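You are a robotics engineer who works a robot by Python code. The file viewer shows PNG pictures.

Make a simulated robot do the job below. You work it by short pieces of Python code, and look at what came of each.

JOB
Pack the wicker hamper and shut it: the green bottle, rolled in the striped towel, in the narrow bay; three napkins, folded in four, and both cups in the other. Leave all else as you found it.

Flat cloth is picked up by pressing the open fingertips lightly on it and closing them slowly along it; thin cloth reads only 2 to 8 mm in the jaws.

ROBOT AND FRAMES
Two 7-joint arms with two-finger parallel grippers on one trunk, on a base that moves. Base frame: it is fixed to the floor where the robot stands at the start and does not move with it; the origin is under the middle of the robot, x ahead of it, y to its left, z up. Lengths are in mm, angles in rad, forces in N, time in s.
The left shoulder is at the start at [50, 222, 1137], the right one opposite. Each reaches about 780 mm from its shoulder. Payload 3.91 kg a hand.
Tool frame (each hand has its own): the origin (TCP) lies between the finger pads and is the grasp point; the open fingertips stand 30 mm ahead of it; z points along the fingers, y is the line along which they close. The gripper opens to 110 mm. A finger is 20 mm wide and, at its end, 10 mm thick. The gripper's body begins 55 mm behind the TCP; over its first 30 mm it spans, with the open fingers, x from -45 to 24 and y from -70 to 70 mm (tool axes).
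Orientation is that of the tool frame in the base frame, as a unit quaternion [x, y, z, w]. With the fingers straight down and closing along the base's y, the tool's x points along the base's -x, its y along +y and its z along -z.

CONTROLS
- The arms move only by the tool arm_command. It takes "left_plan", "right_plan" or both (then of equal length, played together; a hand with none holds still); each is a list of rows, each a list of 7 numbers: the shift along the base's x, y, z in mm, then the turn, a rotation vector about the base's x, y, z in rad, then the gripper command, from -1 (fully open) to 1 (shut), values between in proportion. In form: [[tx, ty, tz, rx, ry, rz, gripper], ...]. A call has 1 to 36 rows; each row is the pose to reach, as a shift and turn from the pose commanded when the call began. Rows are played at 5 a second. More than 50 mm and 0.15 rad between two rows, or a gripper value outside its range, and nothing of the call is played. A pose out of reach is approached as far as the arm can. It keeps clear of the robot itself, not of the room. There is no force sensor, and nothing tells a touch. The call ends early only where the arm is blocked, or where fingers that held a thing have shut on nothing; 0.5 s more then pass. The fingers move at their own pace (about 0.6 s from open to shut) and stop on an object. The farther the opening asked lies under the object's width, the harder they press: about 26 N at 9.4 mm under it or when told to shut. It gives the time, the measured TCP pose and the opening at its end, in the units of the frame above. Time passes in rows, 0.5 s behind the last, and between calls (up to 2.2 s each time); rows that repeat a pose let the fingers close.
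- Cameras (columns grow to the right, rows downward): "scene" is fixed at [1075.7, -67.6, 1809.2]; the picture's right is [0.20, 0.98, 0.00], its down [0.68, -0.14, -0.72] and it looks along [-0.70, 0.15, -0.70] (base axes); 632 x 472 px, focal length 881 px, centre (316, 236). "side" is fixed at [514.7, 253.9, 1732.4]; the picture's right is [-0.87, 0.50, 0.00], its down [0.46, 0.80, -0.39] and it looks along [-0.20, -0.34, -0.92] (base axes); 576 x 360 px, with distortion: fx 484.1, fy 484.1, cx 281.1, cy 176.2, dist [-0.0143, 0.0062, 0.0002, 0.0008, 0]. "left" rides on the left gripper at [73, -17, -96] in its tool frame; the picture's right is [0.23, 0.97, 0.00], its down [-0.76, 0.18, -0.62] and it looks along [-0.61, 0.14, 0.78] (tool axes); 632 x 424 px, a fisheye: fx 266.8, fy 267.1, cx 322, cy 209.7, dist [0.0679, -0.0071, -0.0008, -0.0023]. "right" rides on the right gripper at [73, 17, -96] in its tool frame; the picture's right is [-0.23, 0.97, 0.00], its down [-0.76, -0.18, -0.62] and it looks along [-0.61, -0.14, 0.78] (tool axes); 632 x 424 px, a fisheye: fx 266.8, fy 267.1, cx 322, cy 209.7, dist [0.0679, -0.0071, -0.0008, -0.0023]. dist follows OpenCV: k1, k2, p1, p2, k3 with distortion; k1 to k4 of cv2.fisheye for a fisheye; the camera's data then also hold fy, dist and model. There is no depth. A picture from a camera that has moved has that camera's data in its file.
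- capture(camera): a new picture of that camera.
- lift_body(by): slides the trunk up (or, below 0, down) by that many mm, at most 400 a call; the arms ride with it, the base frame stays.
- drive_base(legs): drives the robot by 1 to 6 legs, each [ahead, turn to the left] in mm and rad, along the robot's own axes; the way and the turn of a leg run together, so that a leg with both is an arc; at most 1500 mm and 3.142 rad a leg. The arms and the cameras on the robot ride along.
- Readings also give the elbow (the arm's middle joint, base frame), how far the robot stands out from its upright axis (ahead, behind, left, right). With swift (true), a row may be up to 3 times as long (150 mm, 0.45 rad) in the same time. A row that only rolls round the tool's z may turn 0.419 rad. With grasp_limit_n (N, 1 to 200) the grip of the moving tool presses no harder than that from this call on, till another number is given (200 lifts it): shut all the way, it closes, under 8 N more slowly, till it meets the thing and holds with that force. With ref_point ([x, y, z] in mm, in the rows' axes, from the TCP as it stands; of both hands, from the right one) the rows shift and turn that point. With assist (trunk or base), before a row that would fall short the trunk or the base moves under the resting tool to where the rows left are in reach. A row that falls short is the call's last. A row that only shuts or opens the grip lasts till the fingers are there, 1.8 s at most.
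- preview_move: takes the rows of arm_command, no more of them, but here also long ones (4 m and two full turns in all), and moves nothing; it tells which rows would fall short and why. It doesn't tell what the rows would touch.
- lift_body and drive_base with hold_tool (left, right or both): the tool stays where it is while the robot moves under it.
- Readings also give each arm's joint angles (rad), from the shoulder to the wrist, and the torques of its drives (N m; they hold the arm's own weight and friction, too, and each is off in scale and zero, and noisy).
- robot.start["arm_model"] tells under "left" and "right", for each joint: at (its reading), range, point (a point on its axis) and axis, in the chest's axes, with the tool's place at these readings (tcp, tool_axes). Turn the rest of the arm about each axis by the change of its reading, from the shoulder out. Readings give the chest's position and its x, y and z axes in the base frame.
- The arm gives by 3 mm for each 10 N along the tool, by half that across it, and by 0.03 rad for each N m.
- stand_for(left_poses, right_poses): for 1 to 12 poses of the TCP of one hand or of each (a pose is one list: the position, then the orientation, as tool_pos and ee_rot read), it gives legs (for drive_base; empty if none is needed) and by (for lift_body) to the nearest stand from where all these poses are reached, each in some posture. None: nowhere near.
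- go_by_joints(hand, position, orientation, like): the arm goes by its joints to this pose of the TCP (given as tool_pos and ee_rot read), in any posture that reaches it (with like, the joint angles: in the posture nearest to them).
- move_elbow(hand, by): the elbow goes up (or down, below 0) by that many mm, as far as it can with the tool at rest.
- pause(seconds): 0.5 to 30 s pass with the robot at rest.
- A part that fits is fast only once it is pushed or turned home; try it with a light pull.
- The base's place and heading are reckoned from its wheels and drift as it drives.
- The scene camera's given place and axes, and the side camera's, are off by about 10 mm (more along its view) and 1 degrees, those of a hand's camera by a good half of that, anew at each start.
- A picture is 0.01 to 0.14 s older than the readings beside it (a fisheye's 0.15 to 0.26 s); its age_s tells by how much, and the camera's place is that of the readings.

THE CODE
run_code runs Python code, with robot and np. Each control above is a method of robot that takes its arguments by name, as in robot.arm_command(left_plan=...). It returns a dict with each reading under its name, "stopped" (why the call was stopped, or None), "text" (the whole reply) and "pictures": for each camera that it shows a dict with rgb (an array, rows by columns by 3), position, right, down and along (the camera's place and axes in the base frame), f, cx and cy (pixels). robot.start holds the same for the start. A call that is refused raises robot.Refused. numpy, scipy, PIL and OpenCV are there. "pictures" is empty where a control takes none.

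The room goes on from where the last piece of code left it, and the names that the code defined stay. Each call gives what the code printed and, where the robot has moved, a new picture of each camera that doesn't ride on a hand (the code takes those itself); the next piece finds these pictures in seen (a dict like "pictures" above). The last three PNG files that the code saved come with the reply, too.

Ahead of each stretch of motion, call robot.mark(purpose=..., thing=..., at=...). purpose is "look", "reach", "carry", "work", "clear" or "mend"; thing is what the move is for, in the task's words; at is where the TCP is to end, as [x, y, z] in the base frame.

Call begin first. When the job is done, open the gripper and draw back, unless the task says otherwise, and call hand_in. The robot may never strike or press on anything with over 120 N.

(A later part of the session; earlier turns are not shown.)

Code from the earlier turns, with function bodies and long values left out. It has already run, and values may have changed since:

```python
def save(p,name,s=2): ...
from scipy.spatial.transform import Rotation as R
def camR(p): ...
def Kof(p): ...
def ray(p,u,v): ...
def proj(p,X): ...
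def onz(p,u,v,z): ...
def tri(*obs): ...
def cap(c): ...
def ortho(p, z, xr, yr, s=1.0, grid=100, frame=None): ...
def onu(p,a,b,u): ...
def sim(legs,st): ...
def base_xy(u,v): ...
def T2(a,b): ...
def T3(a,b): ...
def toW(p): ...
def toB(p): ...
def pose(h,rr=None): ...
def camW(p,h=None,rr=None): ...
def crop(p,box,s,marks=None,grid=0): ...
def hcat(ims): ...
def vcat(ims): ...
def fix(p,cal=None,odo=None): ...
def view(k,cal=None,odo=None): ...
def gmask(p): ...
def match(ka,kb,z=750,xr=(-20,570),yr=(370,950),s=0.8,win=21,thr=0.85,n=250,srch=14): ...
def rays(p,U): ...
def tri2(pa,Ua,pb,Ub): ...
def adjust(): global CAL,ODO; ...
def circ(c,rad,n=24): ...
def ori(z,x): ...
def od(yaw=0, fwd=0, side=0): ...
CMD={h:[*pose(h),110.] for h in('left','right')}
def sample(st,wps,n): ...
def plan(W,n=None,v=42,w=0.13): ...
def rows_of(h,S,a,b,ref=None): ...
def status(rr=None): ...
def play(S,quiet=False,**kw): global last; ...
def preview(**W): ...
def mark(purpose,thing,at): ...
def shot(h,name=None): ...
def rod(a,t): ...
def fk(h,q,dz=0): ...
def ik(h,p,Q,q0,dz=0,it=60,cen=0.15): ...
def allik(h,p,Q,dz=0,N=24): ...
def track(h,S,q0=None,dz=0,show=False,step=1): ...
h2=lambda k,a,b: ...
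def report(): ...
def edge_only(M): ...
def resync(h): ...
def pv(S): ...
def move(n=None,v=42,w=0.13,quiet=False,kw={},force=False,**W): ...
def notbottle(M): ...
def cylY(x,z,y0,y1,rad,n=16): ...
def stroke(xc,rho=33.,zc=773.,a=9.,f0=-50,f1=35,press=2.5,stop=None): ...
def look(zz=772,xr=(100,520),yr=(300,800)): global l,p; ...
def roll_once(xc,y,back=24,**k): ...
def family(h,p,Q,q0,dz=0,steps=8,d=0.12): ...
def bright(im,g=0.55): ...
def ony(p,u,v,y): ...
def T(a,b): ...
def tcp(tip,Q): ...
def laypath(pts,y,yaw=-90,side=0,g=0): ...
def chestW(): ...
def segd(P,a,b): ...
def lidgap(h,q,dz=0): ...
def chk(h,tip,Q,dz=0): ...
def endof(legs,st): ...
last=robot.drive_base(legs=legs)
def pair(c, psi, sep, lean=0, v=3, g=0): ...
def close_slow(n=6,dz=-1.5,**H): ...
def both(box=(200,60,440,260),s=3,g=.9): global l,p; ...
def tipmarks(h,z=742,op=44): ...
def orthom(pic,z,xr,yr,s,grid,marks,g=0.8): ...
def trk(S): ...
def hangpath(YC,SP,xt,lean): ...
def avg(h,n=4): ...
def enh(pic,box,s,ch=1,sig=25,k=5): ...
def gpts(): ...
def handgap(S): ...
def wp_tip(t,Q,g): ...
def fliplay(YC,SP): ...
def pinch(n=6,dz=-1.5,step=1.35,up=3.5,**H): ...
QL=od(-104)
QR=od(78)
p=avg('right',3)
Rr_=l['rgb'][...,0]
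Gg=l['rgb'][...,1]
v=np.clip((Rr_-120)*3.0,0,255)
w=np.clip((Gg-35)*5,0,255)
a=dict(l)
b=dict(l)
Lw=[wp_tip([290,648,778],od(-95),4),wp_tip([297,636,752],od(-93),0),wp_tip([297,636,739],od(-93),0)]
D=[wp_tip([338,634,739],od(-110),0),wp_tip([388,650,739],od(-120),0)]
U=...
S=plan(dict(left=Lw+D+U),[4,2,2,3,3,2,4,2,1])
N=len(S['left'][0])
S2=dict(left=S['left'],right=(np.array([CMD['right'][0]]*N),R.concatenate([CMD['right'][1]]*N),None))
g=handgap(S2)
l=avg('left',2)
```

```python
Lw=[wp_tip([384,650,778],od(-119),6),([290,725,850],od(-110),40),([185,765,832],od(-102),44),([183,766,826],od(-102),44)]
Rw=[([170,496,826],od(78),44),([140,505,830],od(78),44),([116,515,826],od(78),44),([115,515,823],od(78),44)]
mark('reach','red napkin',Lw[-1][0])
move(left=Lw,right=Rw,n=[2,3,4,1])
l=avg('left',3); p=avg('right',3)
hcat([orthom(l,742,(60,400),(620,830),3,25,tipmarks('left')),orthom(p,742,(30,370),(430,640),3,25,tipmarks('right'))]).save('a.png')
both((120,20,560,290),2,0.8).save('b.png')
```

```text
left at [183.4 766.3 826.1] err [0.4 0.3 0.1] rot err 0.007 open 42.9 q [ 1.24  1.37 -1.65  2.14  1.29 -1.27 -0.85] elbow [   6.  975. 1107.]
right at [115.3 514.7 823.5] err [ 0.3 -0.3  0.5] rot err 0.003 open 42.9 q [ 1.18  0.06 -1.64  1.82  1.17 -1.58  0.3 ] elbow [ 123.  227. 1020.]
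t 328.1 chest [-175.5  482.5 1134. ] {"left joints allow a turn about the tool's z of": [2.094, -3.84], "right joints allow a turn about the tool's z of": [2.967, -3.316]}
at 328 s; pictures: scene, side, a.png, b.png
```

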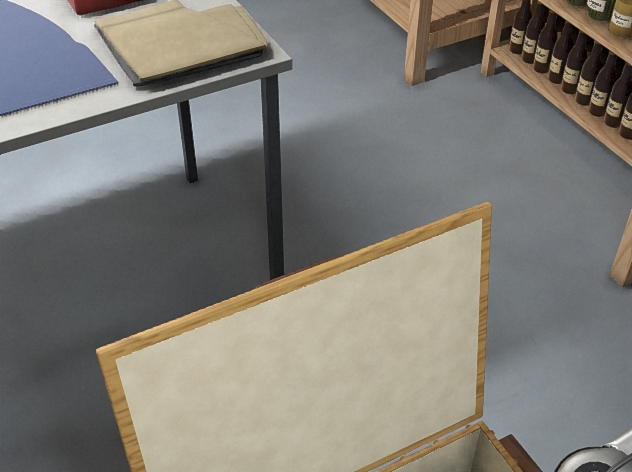

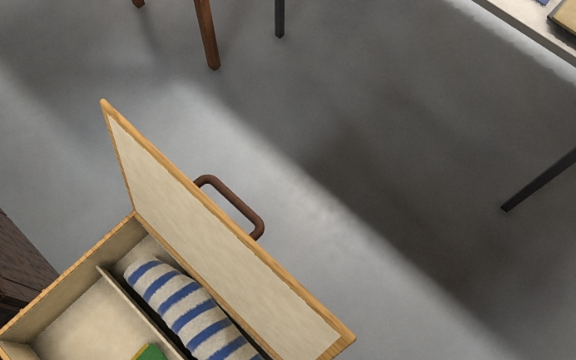

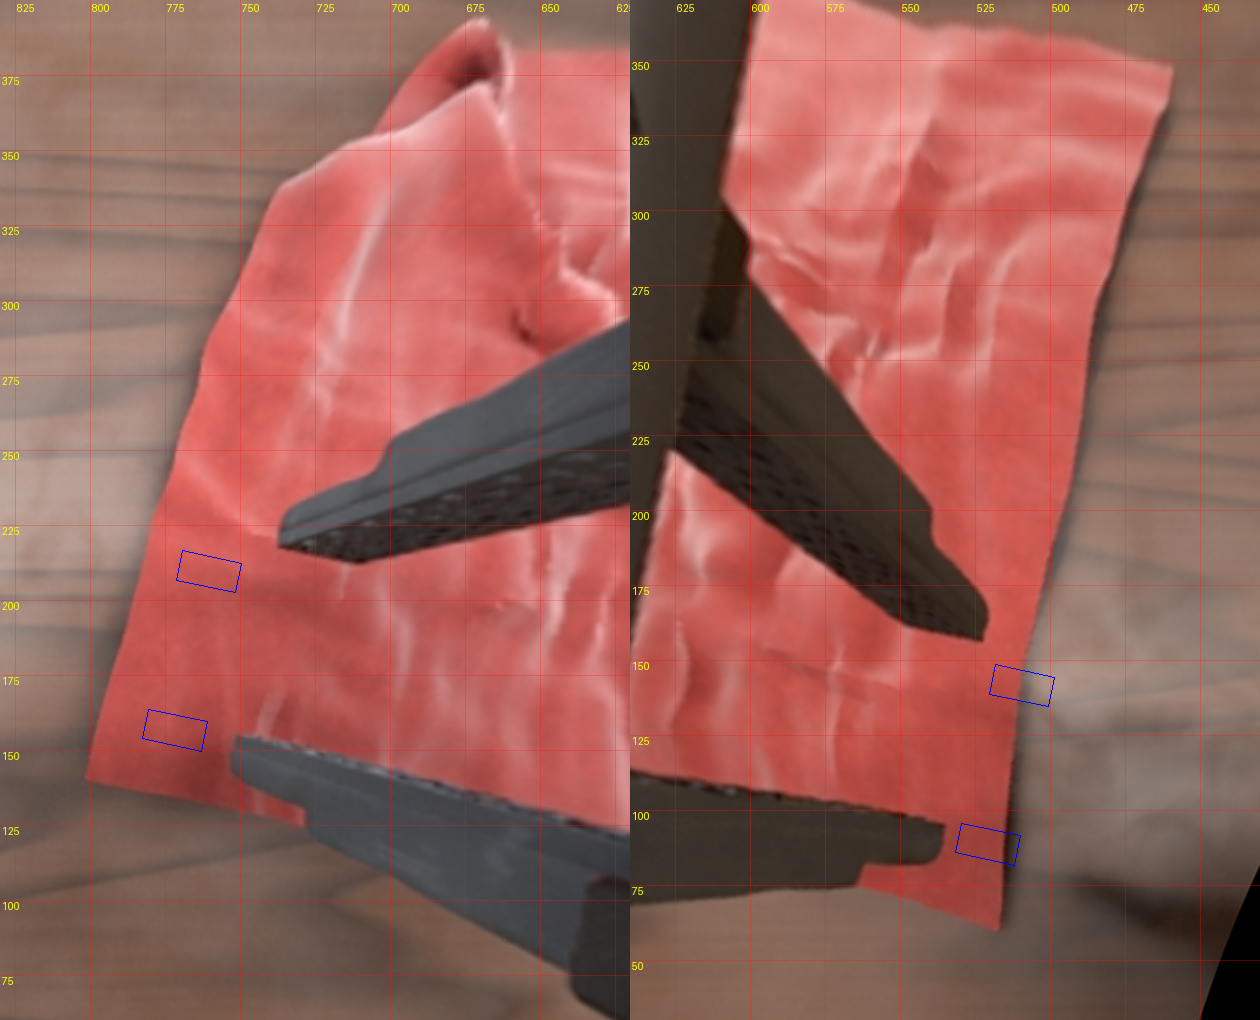

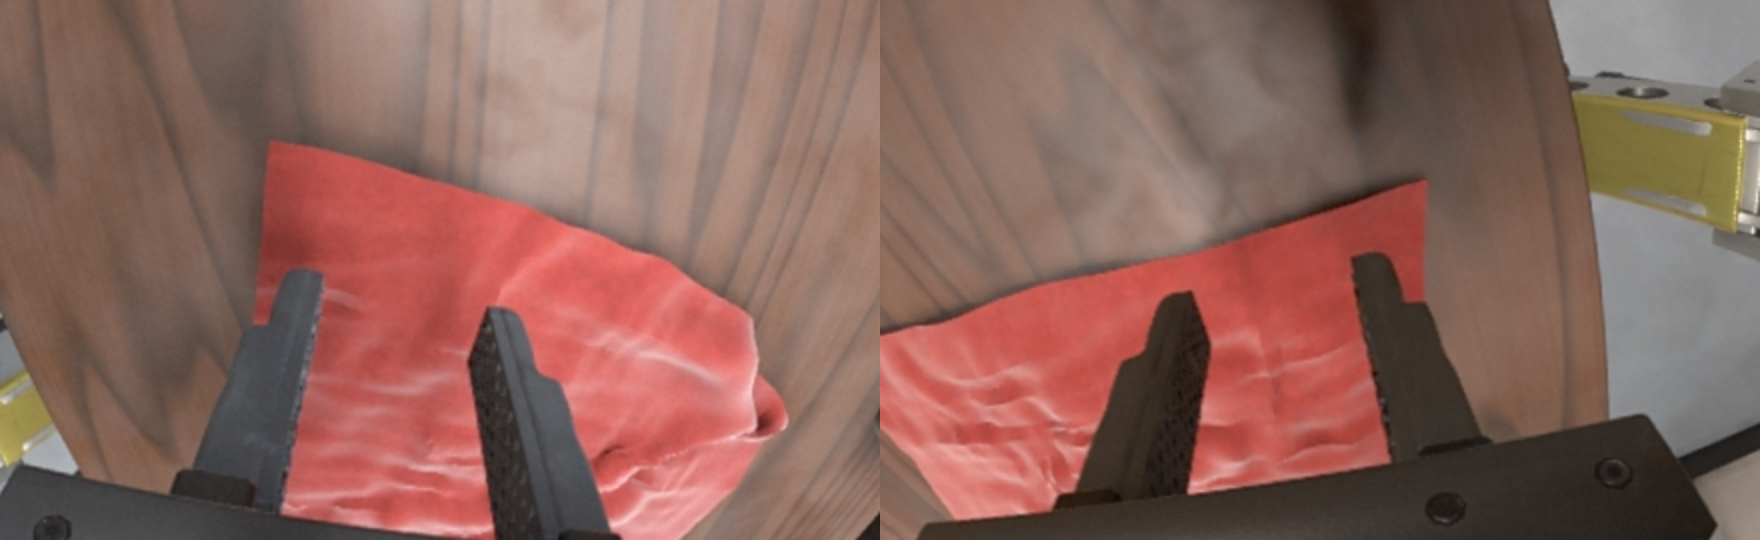

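```python
QL=od(-103); QR=od(80)
mark('reach','red napkin',[102,532,770])
move(left=[wp_tip([173,775,760],QL,44),wp_tip([172.5,775,740.2],QL,44)],right=[wp_tip([103,531,760],QR,44),wp_tip([102,532,740.2],QR,44)],n=[2,2])
mark('work','red napkin',[113,530,772])
pinch(n=6,dz=-1.1,step=1.25,left=(1,-0.22),right=(1,-0.18))
ol,orr=last['left_opening'],last['right_opening']
both((160,40,480,280),3,0.8).save('b.png')
assert 1.0<ol<3.6 and 1.0<orr<3.6
YC=580; SP=253
W={}
for h,sg,yaw in (('left',1,-90),('right',-1,90)):
    y=YC+sg*SP/2; P0,Q0,_=CMD[h]
    W[h]=[(P0+[4,-3,35],Q0,0),([P0[0]*0.55+380*0.45,(P0[1]+y)/2,935],od(yaw-6,4),0)]+laypath([(380,1027,14),(430,1022,18),(430,974,18),(345,898,18),(255,822,21),(187,771,22),(148,753,22)],y,yaw)
S=plan(W); trk(S); print(np.round(np.linalg.norm(S['left'][0]-S['right'][0],axis=1)))
```

```text
left at [174.3 775.2 771.1] err [1.8 0.2 0.9] rot err 0.004 open 42.9 q [ 1.19  1.34 -1.79  2.07  1.18 -1.1  -0.85] elbow [  11.  972. 1097.]
right at [102.7 532.2 771.4] err [0.7 0.2 1.2] rot err 0.002 open 42.9 q [ 1.09  0.   -1.74  1.72  1.07 -1.49  0.27] elbow [112. 246. 994.]
t 329.4 chest [-175.7  482.5 1133.4] {"left joints allow a turn about the tool's z of": [2.094, -3.84], "right joints allow a turn about the tool's z of": [3.142, -3.316]}
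left at [183.8 772.5 773.2] err [ 1.2 -0.3  0.1] rot err 0.003 open 1.9 q [ 1.2   1.31 -1.78  2.04  1.2  -1.12 -0.86] elbow [  17.  969. 1095.]
right at [113.3 529.9 773.6] err [ 1.1 -0.2  0.5] rot err 0.006 open 1.9 q [ 1.1   0.01 -1.72  1.7   1.09 -1.49  0.24] elbow [114. 242. 996.]
t 331.7 chest [-175.6  482.5 1133.2] {"left joints allow a turn about the tool's z of": [2.094, -3.84], "right joints allow a turn about the tool's z of": [3.316, -3.316]}
left err 0.0 margin 0.09 rows 26
right err 0.0 margin 0.3 rows 26
[253. 252. 252. 251. 251. 251. 251. 251. 252. 253. 253. 253. 253. 253.
 253. 253. 253. 253. 253. 253. 253. 253. 253. 253. 253. 253.]
at 332 s; pictures: scene, side, b.png
```

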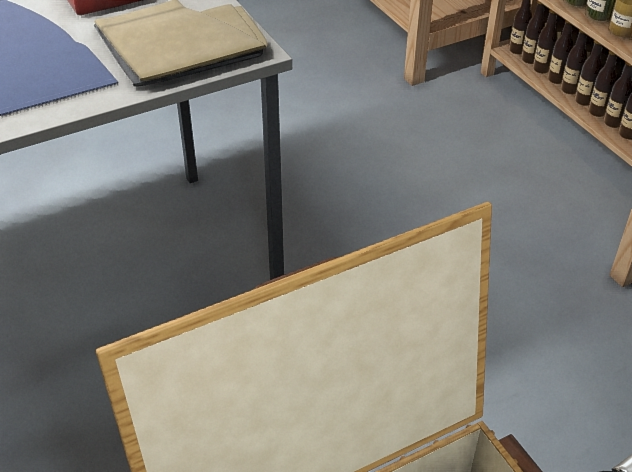

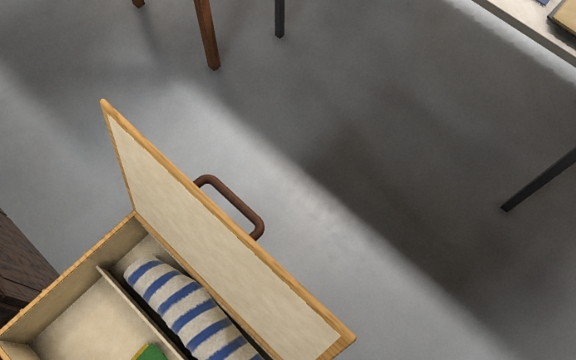

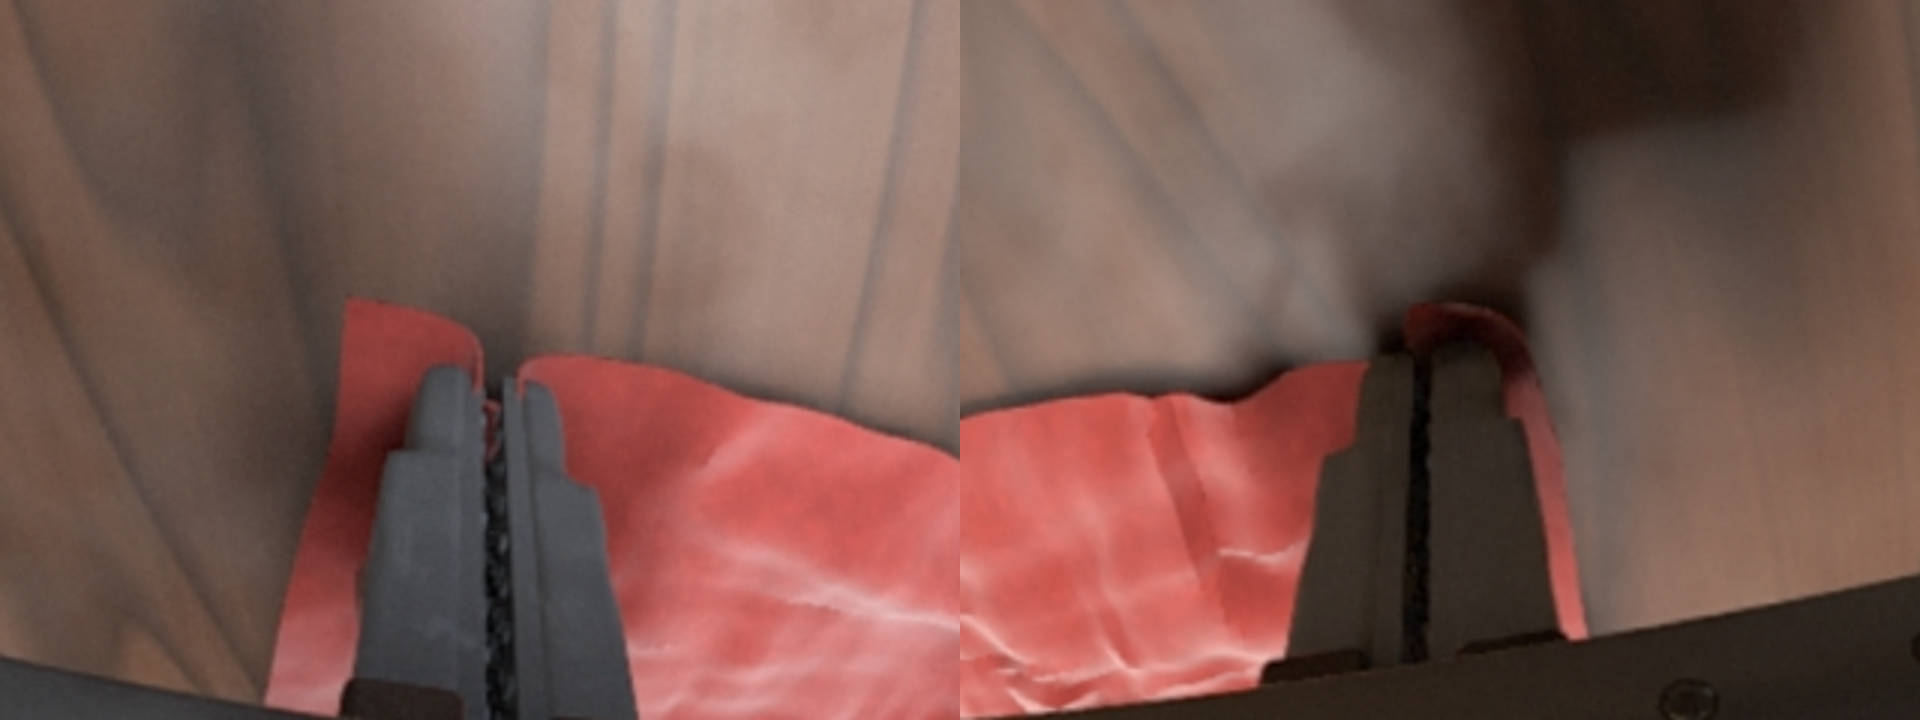

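```python
mark('work','red napkin',W['right'][3][0])
move(left=W['left'][:4],right=W['right'][:4],n=[2,5,6,3])
l=shot('left'); p=shot('right')
bright(hcat([crop(l,(220,20,400,270),5),crop(p,(250,20,430,270),5)]),0.6).save('a.png')
```

```text
left at [ 421.9  706.6 1051. ] err [1.2 0.1 0.5] rot err 0.008 open 1.9 q [ 1.7   0.81 -1.46  1.4   1.42 -1.56 -0.89] elbow [ 138.  873. 1166.]
right at [ 421.4  453.8 1050.8] err [0.6 0.3 0.3] rot err 0.003 open 1.5 q [ 1.68 -0.11 -1.37  0.76  1.29 -1.55 -0.83] elbow [ 145.  274. 1172.]
t 335.4 chest [-175.6  482.5 1134.4] {"left joints allow a turn about the tool's z of": [2.094, -3.84], "right joints allow a turn about the tool's z of": [3.84, -2.094]}
at 336 s; pictures: scene, side, a.png
```

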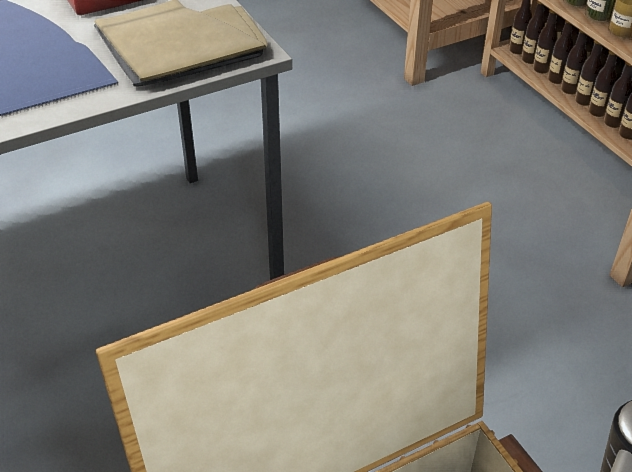

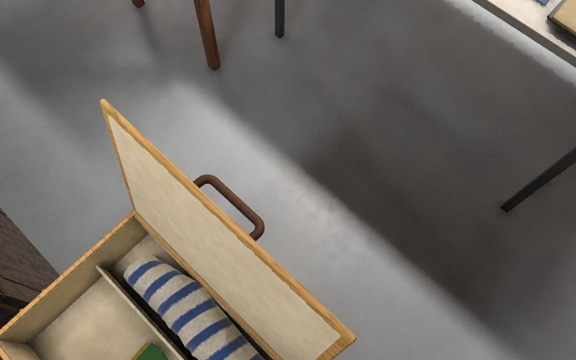

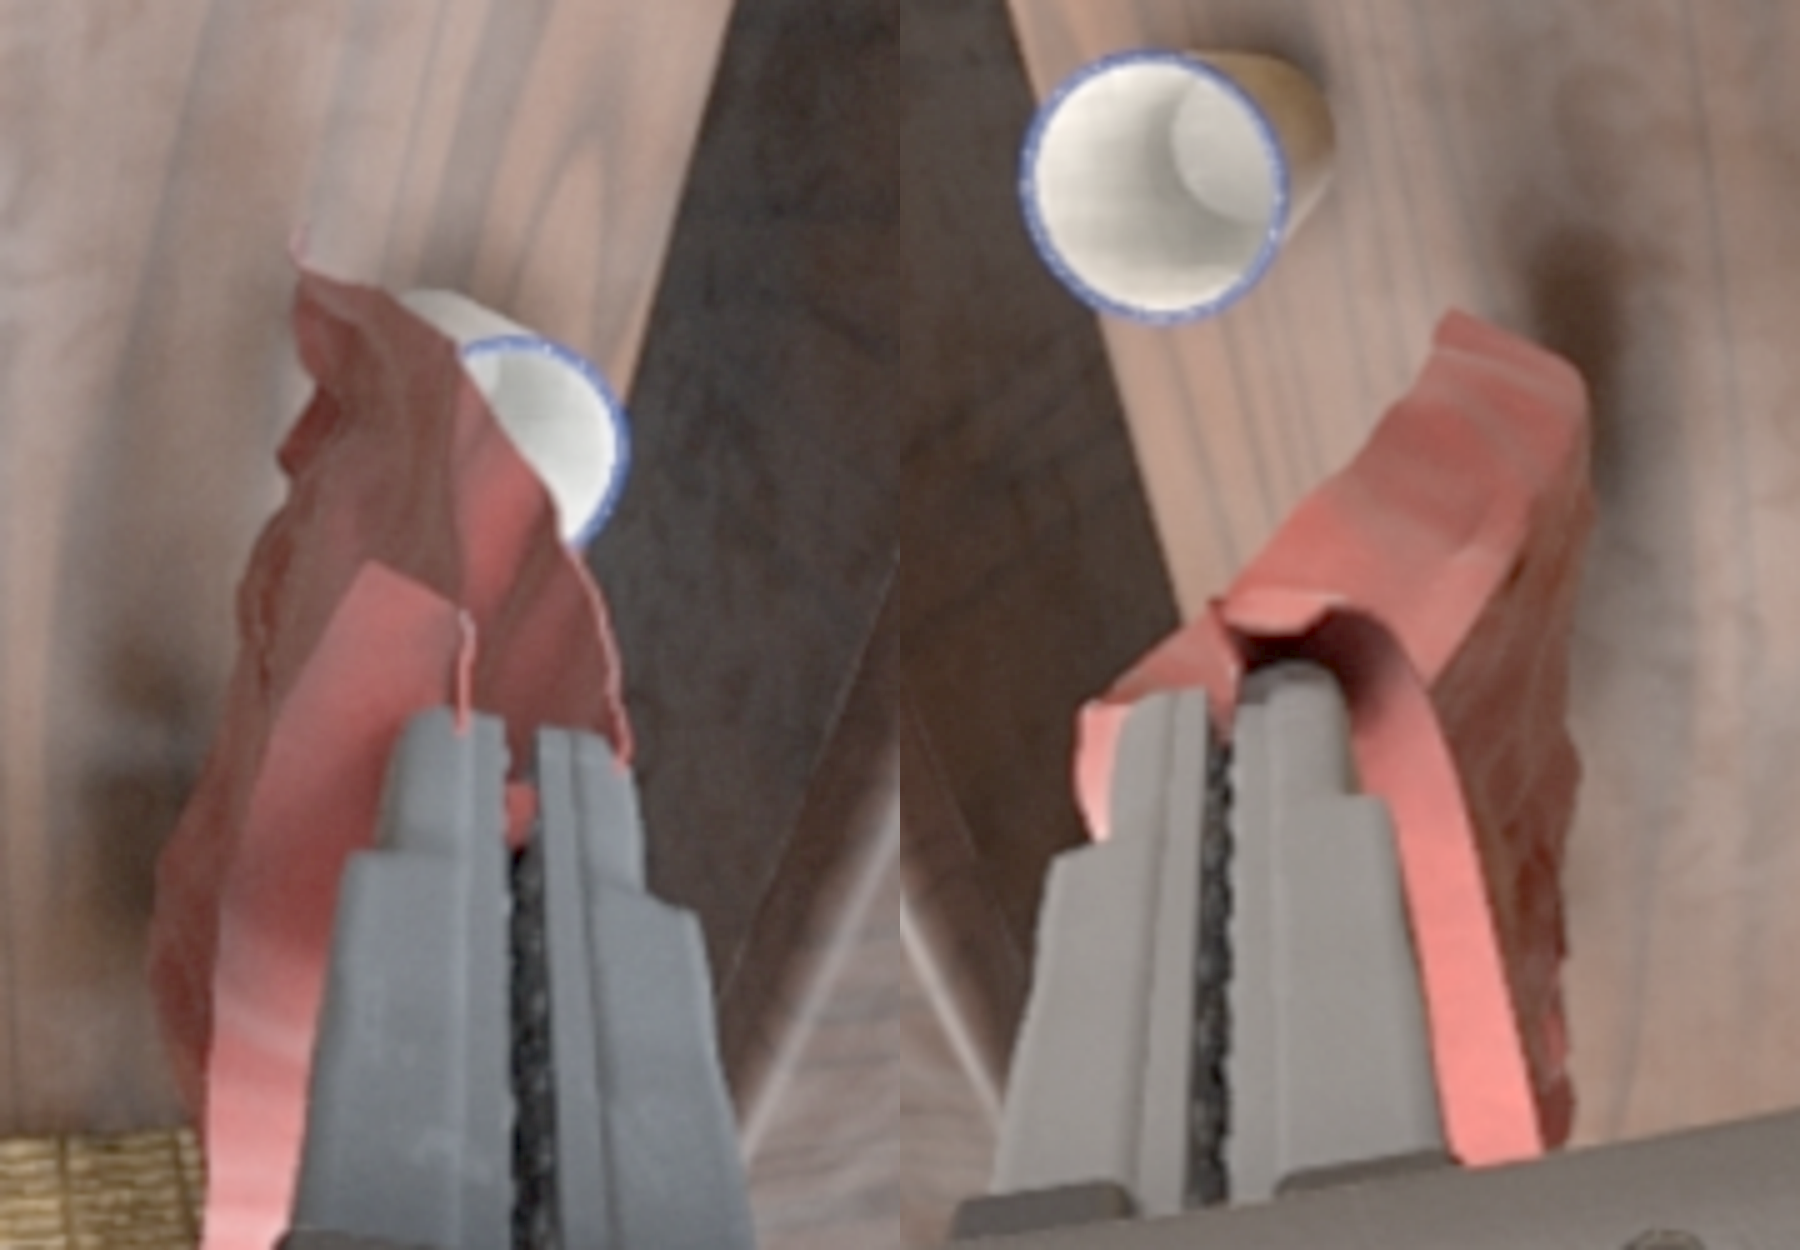

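```python
mark('work','red napkin',W['right'][-1][0])
move(left=W['left'][4:],right=W['right'][4:],n=[2,3,3,3,2])
l=avg('left',2); p=avg('right',2)
hcat([bright(ortho(l,742,(110,450),(560,800),3,50),0.8),bright(ortho(p,742,(110,450),(380,620),3,50),0.8)]).save('a.png')
bright(hcat([crop(l,(200,30,600,310),2),crop(p,(40,30,440,310),2)]),0.8).save('b.png')
```

```text
left at [138.  707.  781.6] err [1.2 0.5 0.8] rot err 0.01 open 1.9 q [ 0.98  1.28 -1.81  2.42  0.41 -1.18 -0.  ] elbow [  13.  967. 1073.]
right at [137.1 453.4 781.8] err [ 0.3 -0.1  1. ] rot err 0.002 open 1.5 q [ 1.13  0.25 -1.84  2.03  0.64 -1.53  0.22] elbow [ 104.  171. 1004.]
t 339.1 chest [-175.6  482.5 1134.2] {"left joints allow a turn about the tool's z of": [3.316, -3.142], "right joints allow a turn about the tool's z of": [3.665, -4.014]}
at 340 s; pictures: scene, side, a.png, b.png
```

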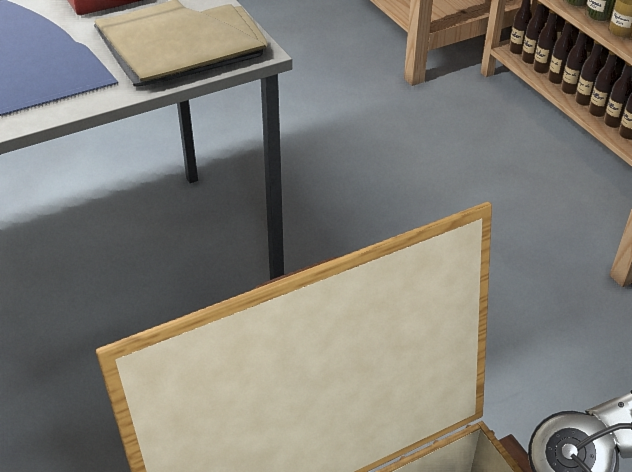

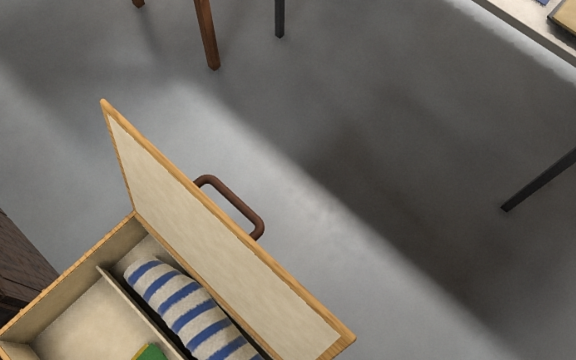

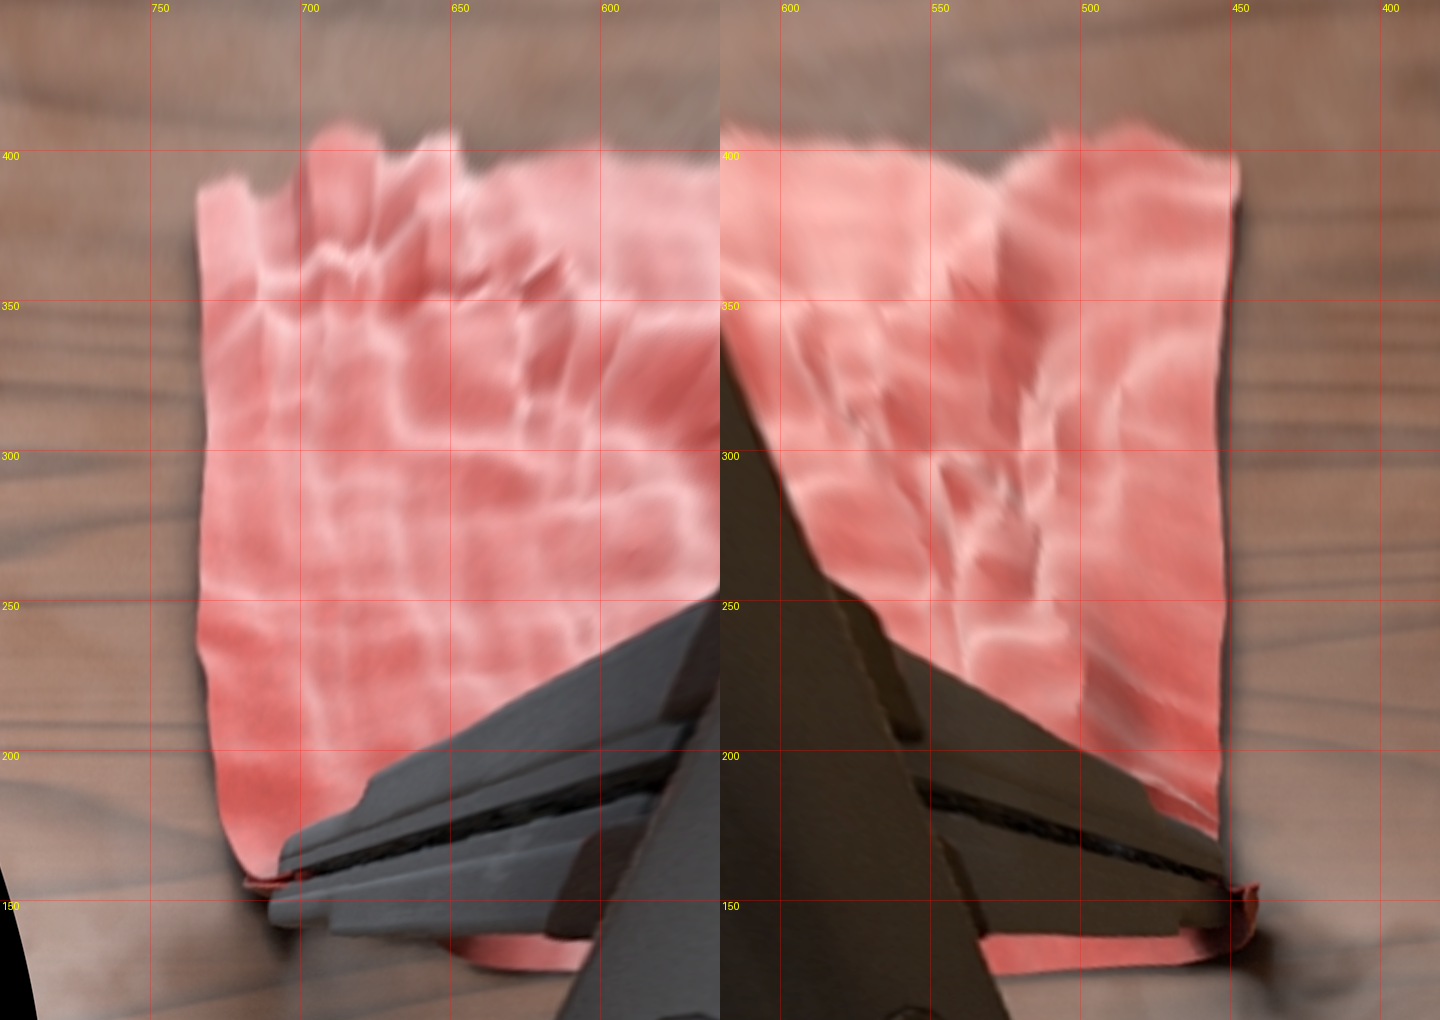

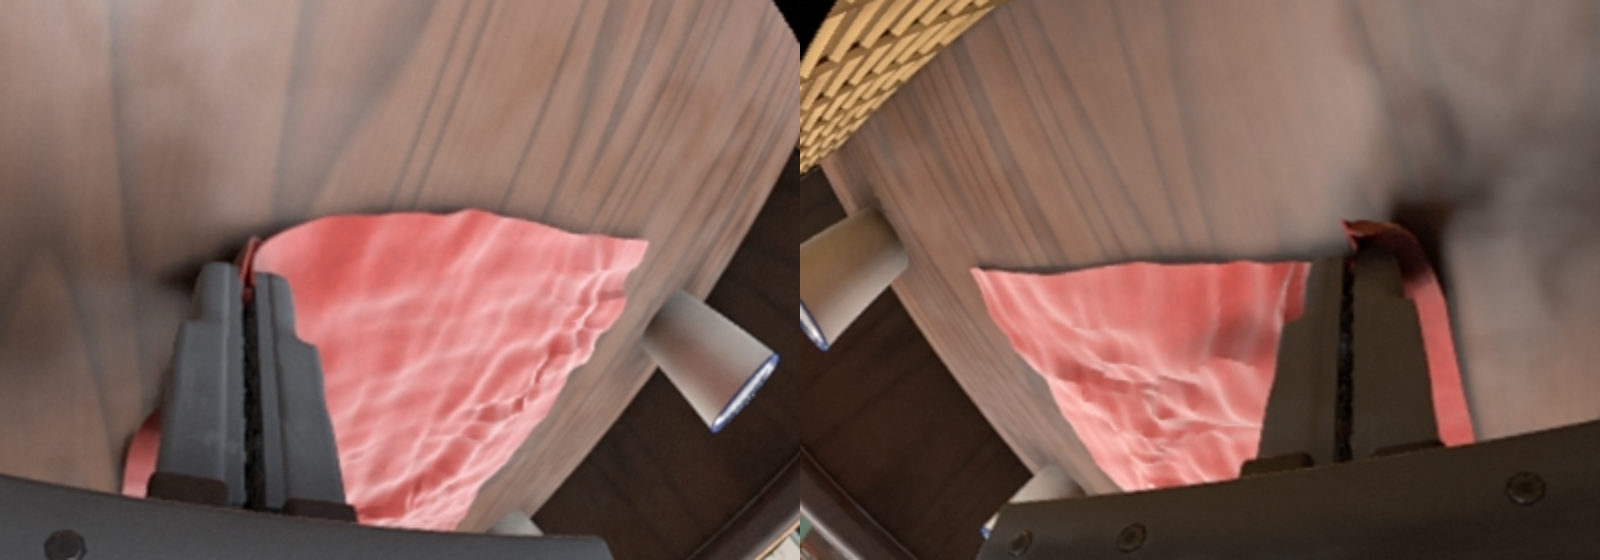

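```python
mark('reach','red napkin',[257,470,825])
Lw=laypath([(145,755,19)],706.5,-90,g=20)+laypath([(132,783,10)],706.5,-90,g=24)+[([180,711,835],od(-89,3),38),([244,718,829],od(-88),44),([246,718,825],od(-88),44)]
Rw=laypath([(145,755,19)],453.5,90,g=20)+laypath([(132,783,10)],453.5,90,g=24)+[([185,460,835],od(91,3),38),([255,470,829],od(92),44),([257,470,825],od(92),44)]
move(left=Lw,right=Rw,n=[2,2,2,2,1])
l=avg('left',2); p=avg('right',2)
hcat([orthom(l,742,(90,420),(610,770),3.6,25,tipmarks('left')),orthom(p,742,(90,420),(410,570),3.6,25,tipmarks('right'))]).save('a.png')
both((100,40,560,290),2,0.8).save('b.png')
```

```text
left at [246.9 718.  825.5] err [ 0.9 -0.   0.5] rot err 0.003 open 44.1 q [ 1.3   1.1  -1.65  1.92  1.34 -1.32 -0.57] elbow [  74.  936. 1092.]
right at [258.2 470.5 825.4] err [1.2 0.5 0.4] rot err 0.006 open 44.1 q [ 1.25  0.1  -1.55  1.38  1.26 -1.5  -0.44] elbow [ 129.  213. 1041.]
t 342.4 chest [-175.6  482.5 1133.8] {"left joints allow a turn about the tool's z of": [2.443, -3.491], "right joints allow a turn about the tool's z of": [4.014, -2.618]}
at 342 s; pictures: scene, side, a.png, b.png
```

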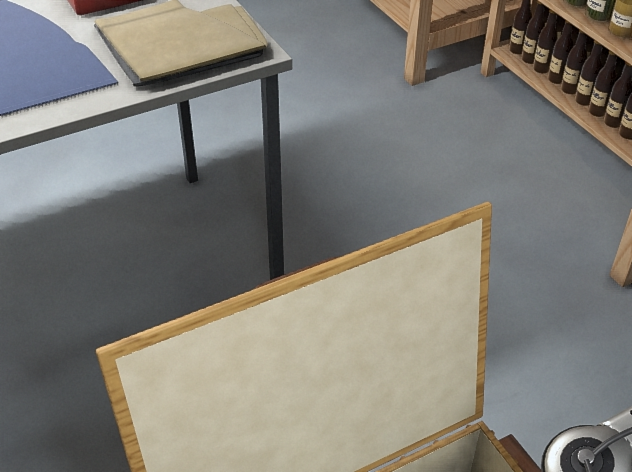

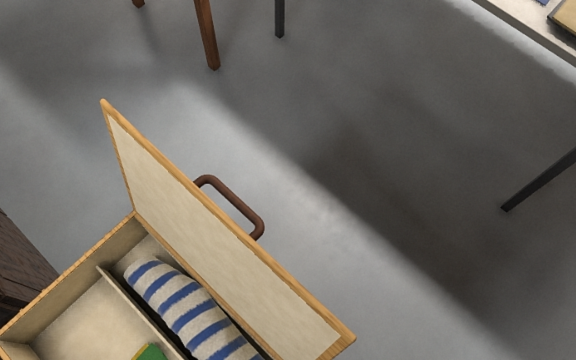

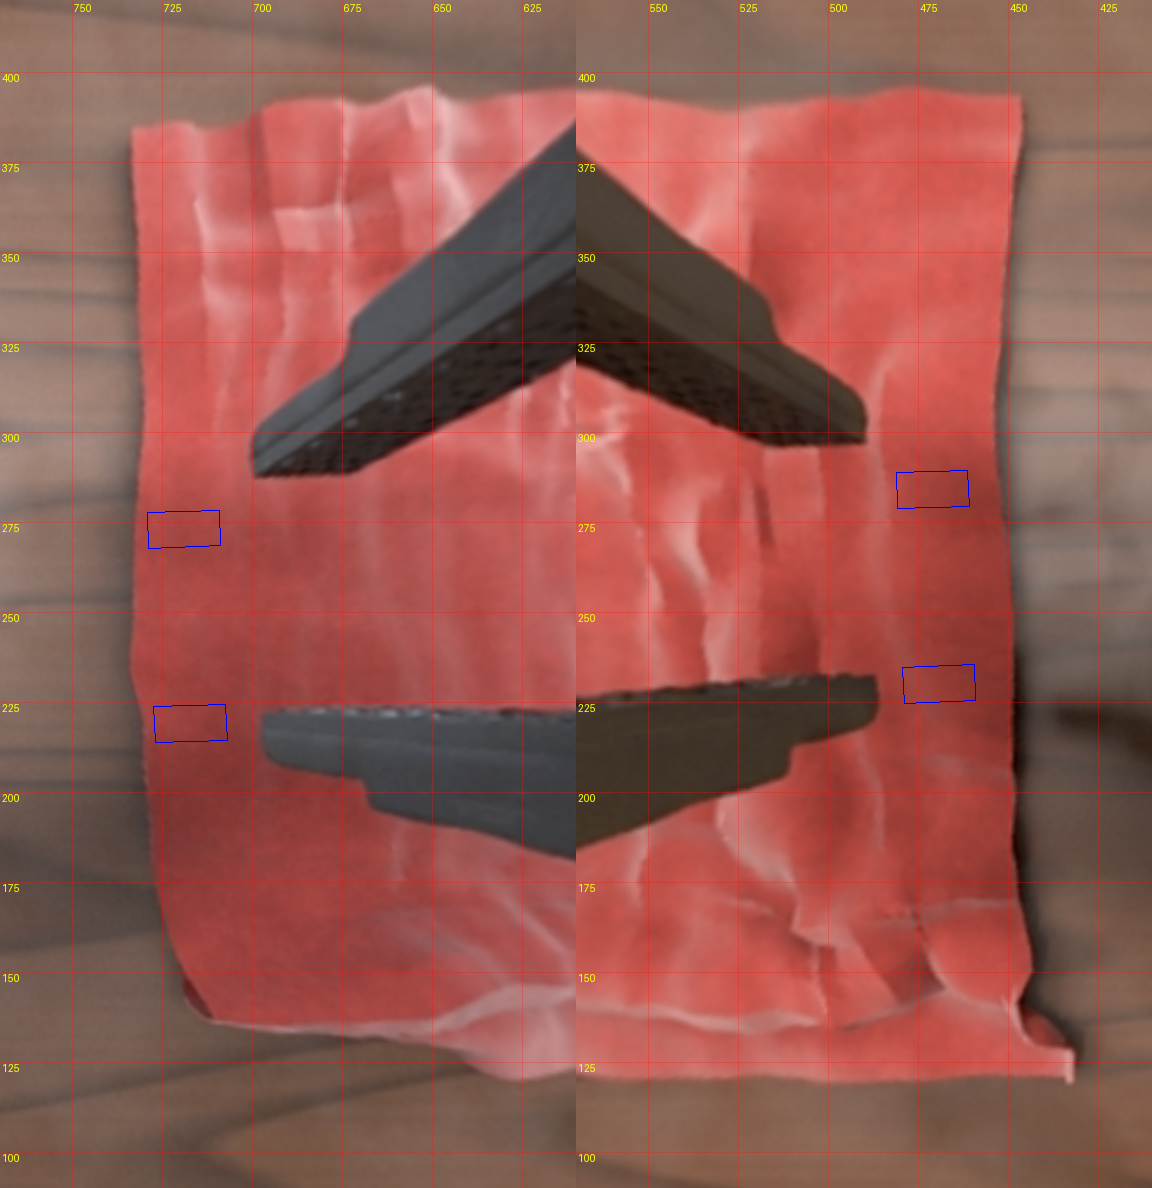

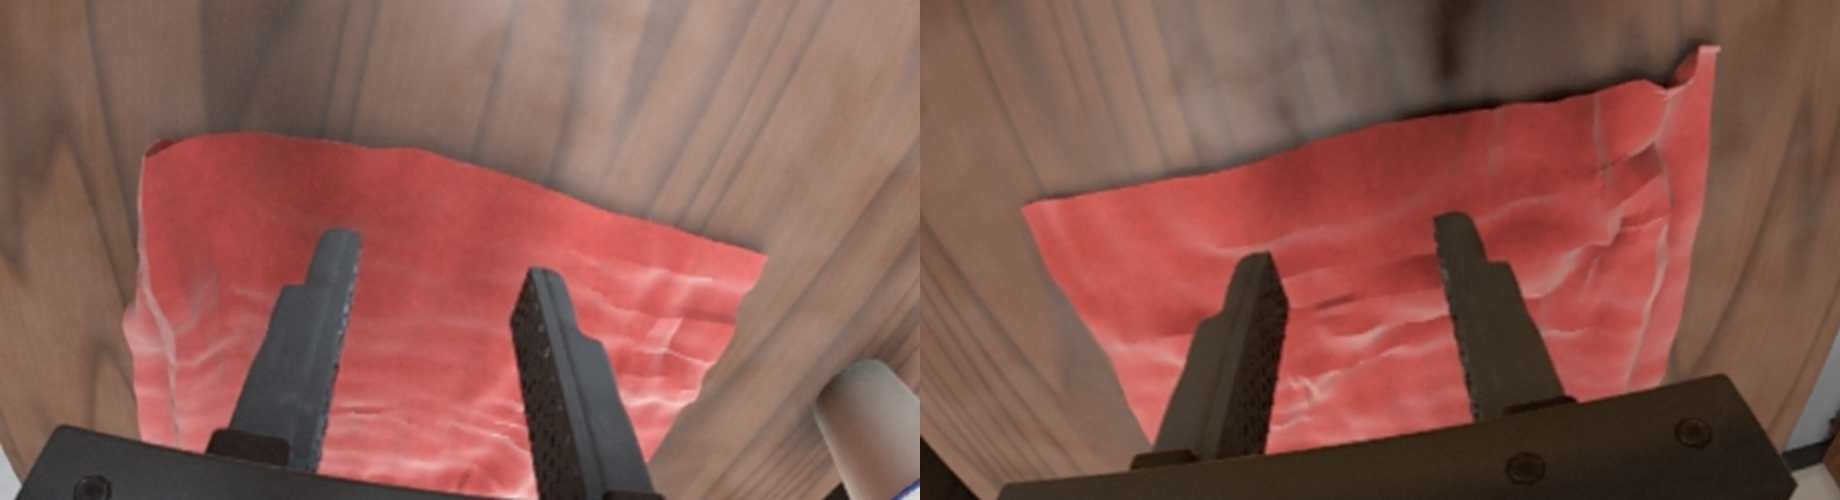

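```python
QL=od(-89); QR=od(92)
mark('reach','red napkin',[253,468,770])
move(left=[wp_tip([244,715,760],QL,44),wp_tip([243,714.5,740.2],QL,44)],right=[wp_tip([253,469,760],QR,44),wp_tip([252,469,740.2],QR,44)],n=[2,2])
mark('work','red napkin',[263,469,772])
pinch(n=6,dz=-1.1,step=1.2,left=(1,0.03),right=(1,0.0))
ol,orr=last['left_opening'],last['right_opening']
both((160,40,480,280),3,0.8).save('b.png')
assert 1.0<ol<3.6 and 1.0<orr<3.6
YC=577; SP=255
mark('work','red napkin',[325,YC-SP/2,945])
move(left=[([257,714,810],QL,0),([292,708,910],od(-90,2),0),([328,YC+SP/2,946],od(-90,4),0)],
     right=[([265,467,810],QR,0),([296,456,910],od(91,2),0),([328,YC-SP/2,946],od(90,4),0)],n=[3,4,3])
l=shot('left'); p=shot('right')
bright(hcat([crop(l,(230,40,410,270),5),crop(p,(230,40,410,270),5)]),0.6).save('a.png')
```

```text
left at [244.1 714.7 771. ] err [1.1 0.2 0.8] rot err 0.002 open 44.1 q [ 1.2   1.04 -1.69  1.84  1.25 -1.2  -0.57] elbow [  81.  926. 1070.]
right at [252.4 469.2 771.4] err [0.4 0.2 1.2] rot err 0.003 open 44.1 q [ 1.18  0.09 -1.62  1.31  1.21 -1.4  -0.46] elbow [ 122.  219. 1018.]
t 343.6 chest [-176.   482.5 1133.3] {"left joints allow a turn about the tool's z of": [2.443, -3.665], "right joints allow a turn about the tool's z of": [4.014, -2.618]}
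left at [254.  714.3 773.3] err [ 1.  -0.5  0.2] rot err 0.005 open 1.9 q [ 1.2   1.03 -1.68  1.81  1.27 -1.22 -0.59] elbow [  85.  923. 1070.]
right at [262.9 468.7 773.7] err [ 0.9 -0.3  0.6] rot err 0.008 open 1.9 q [ 1.18  0.08 -1.61  1.27  1.22 -1.4  -0.49] elbow [ 123.  222. 1020.]
t 345.8 chest [-175.6  482.5 1133.1] {"left joints allow a turn about the tool's z of": [2.443, -3.665], "right joints allow a turn about the tool's z of": [4.189, -2.443]}
left at [328.9 704.6 946.6] err [0.9 0.1 0.6] rot err 0.002 open 1.9 q [ 1.56  0.96 -1.55  1.7   1.52 -1.54 -0.72] elbow [ 111.  908. 1131.]
right at [329.3 449.9 947.2] err [1.3 0.4 1.2] rot err 0.003 open 1.9 q [ 1.48  0.08 -1.42  1.2   1.38 -1.64 -0.58] elbow [ 144.  220. 1109.]
t 348.3 chest [-175.5  482.6 1131.9] {"left joints allow a turn about the tool's z of": [2.269, -3.665], "right joints allow a turn about the tool's z of": [3.665, -2.443]}
at 349 s; pictures: scene, side, b.png, a.png
```

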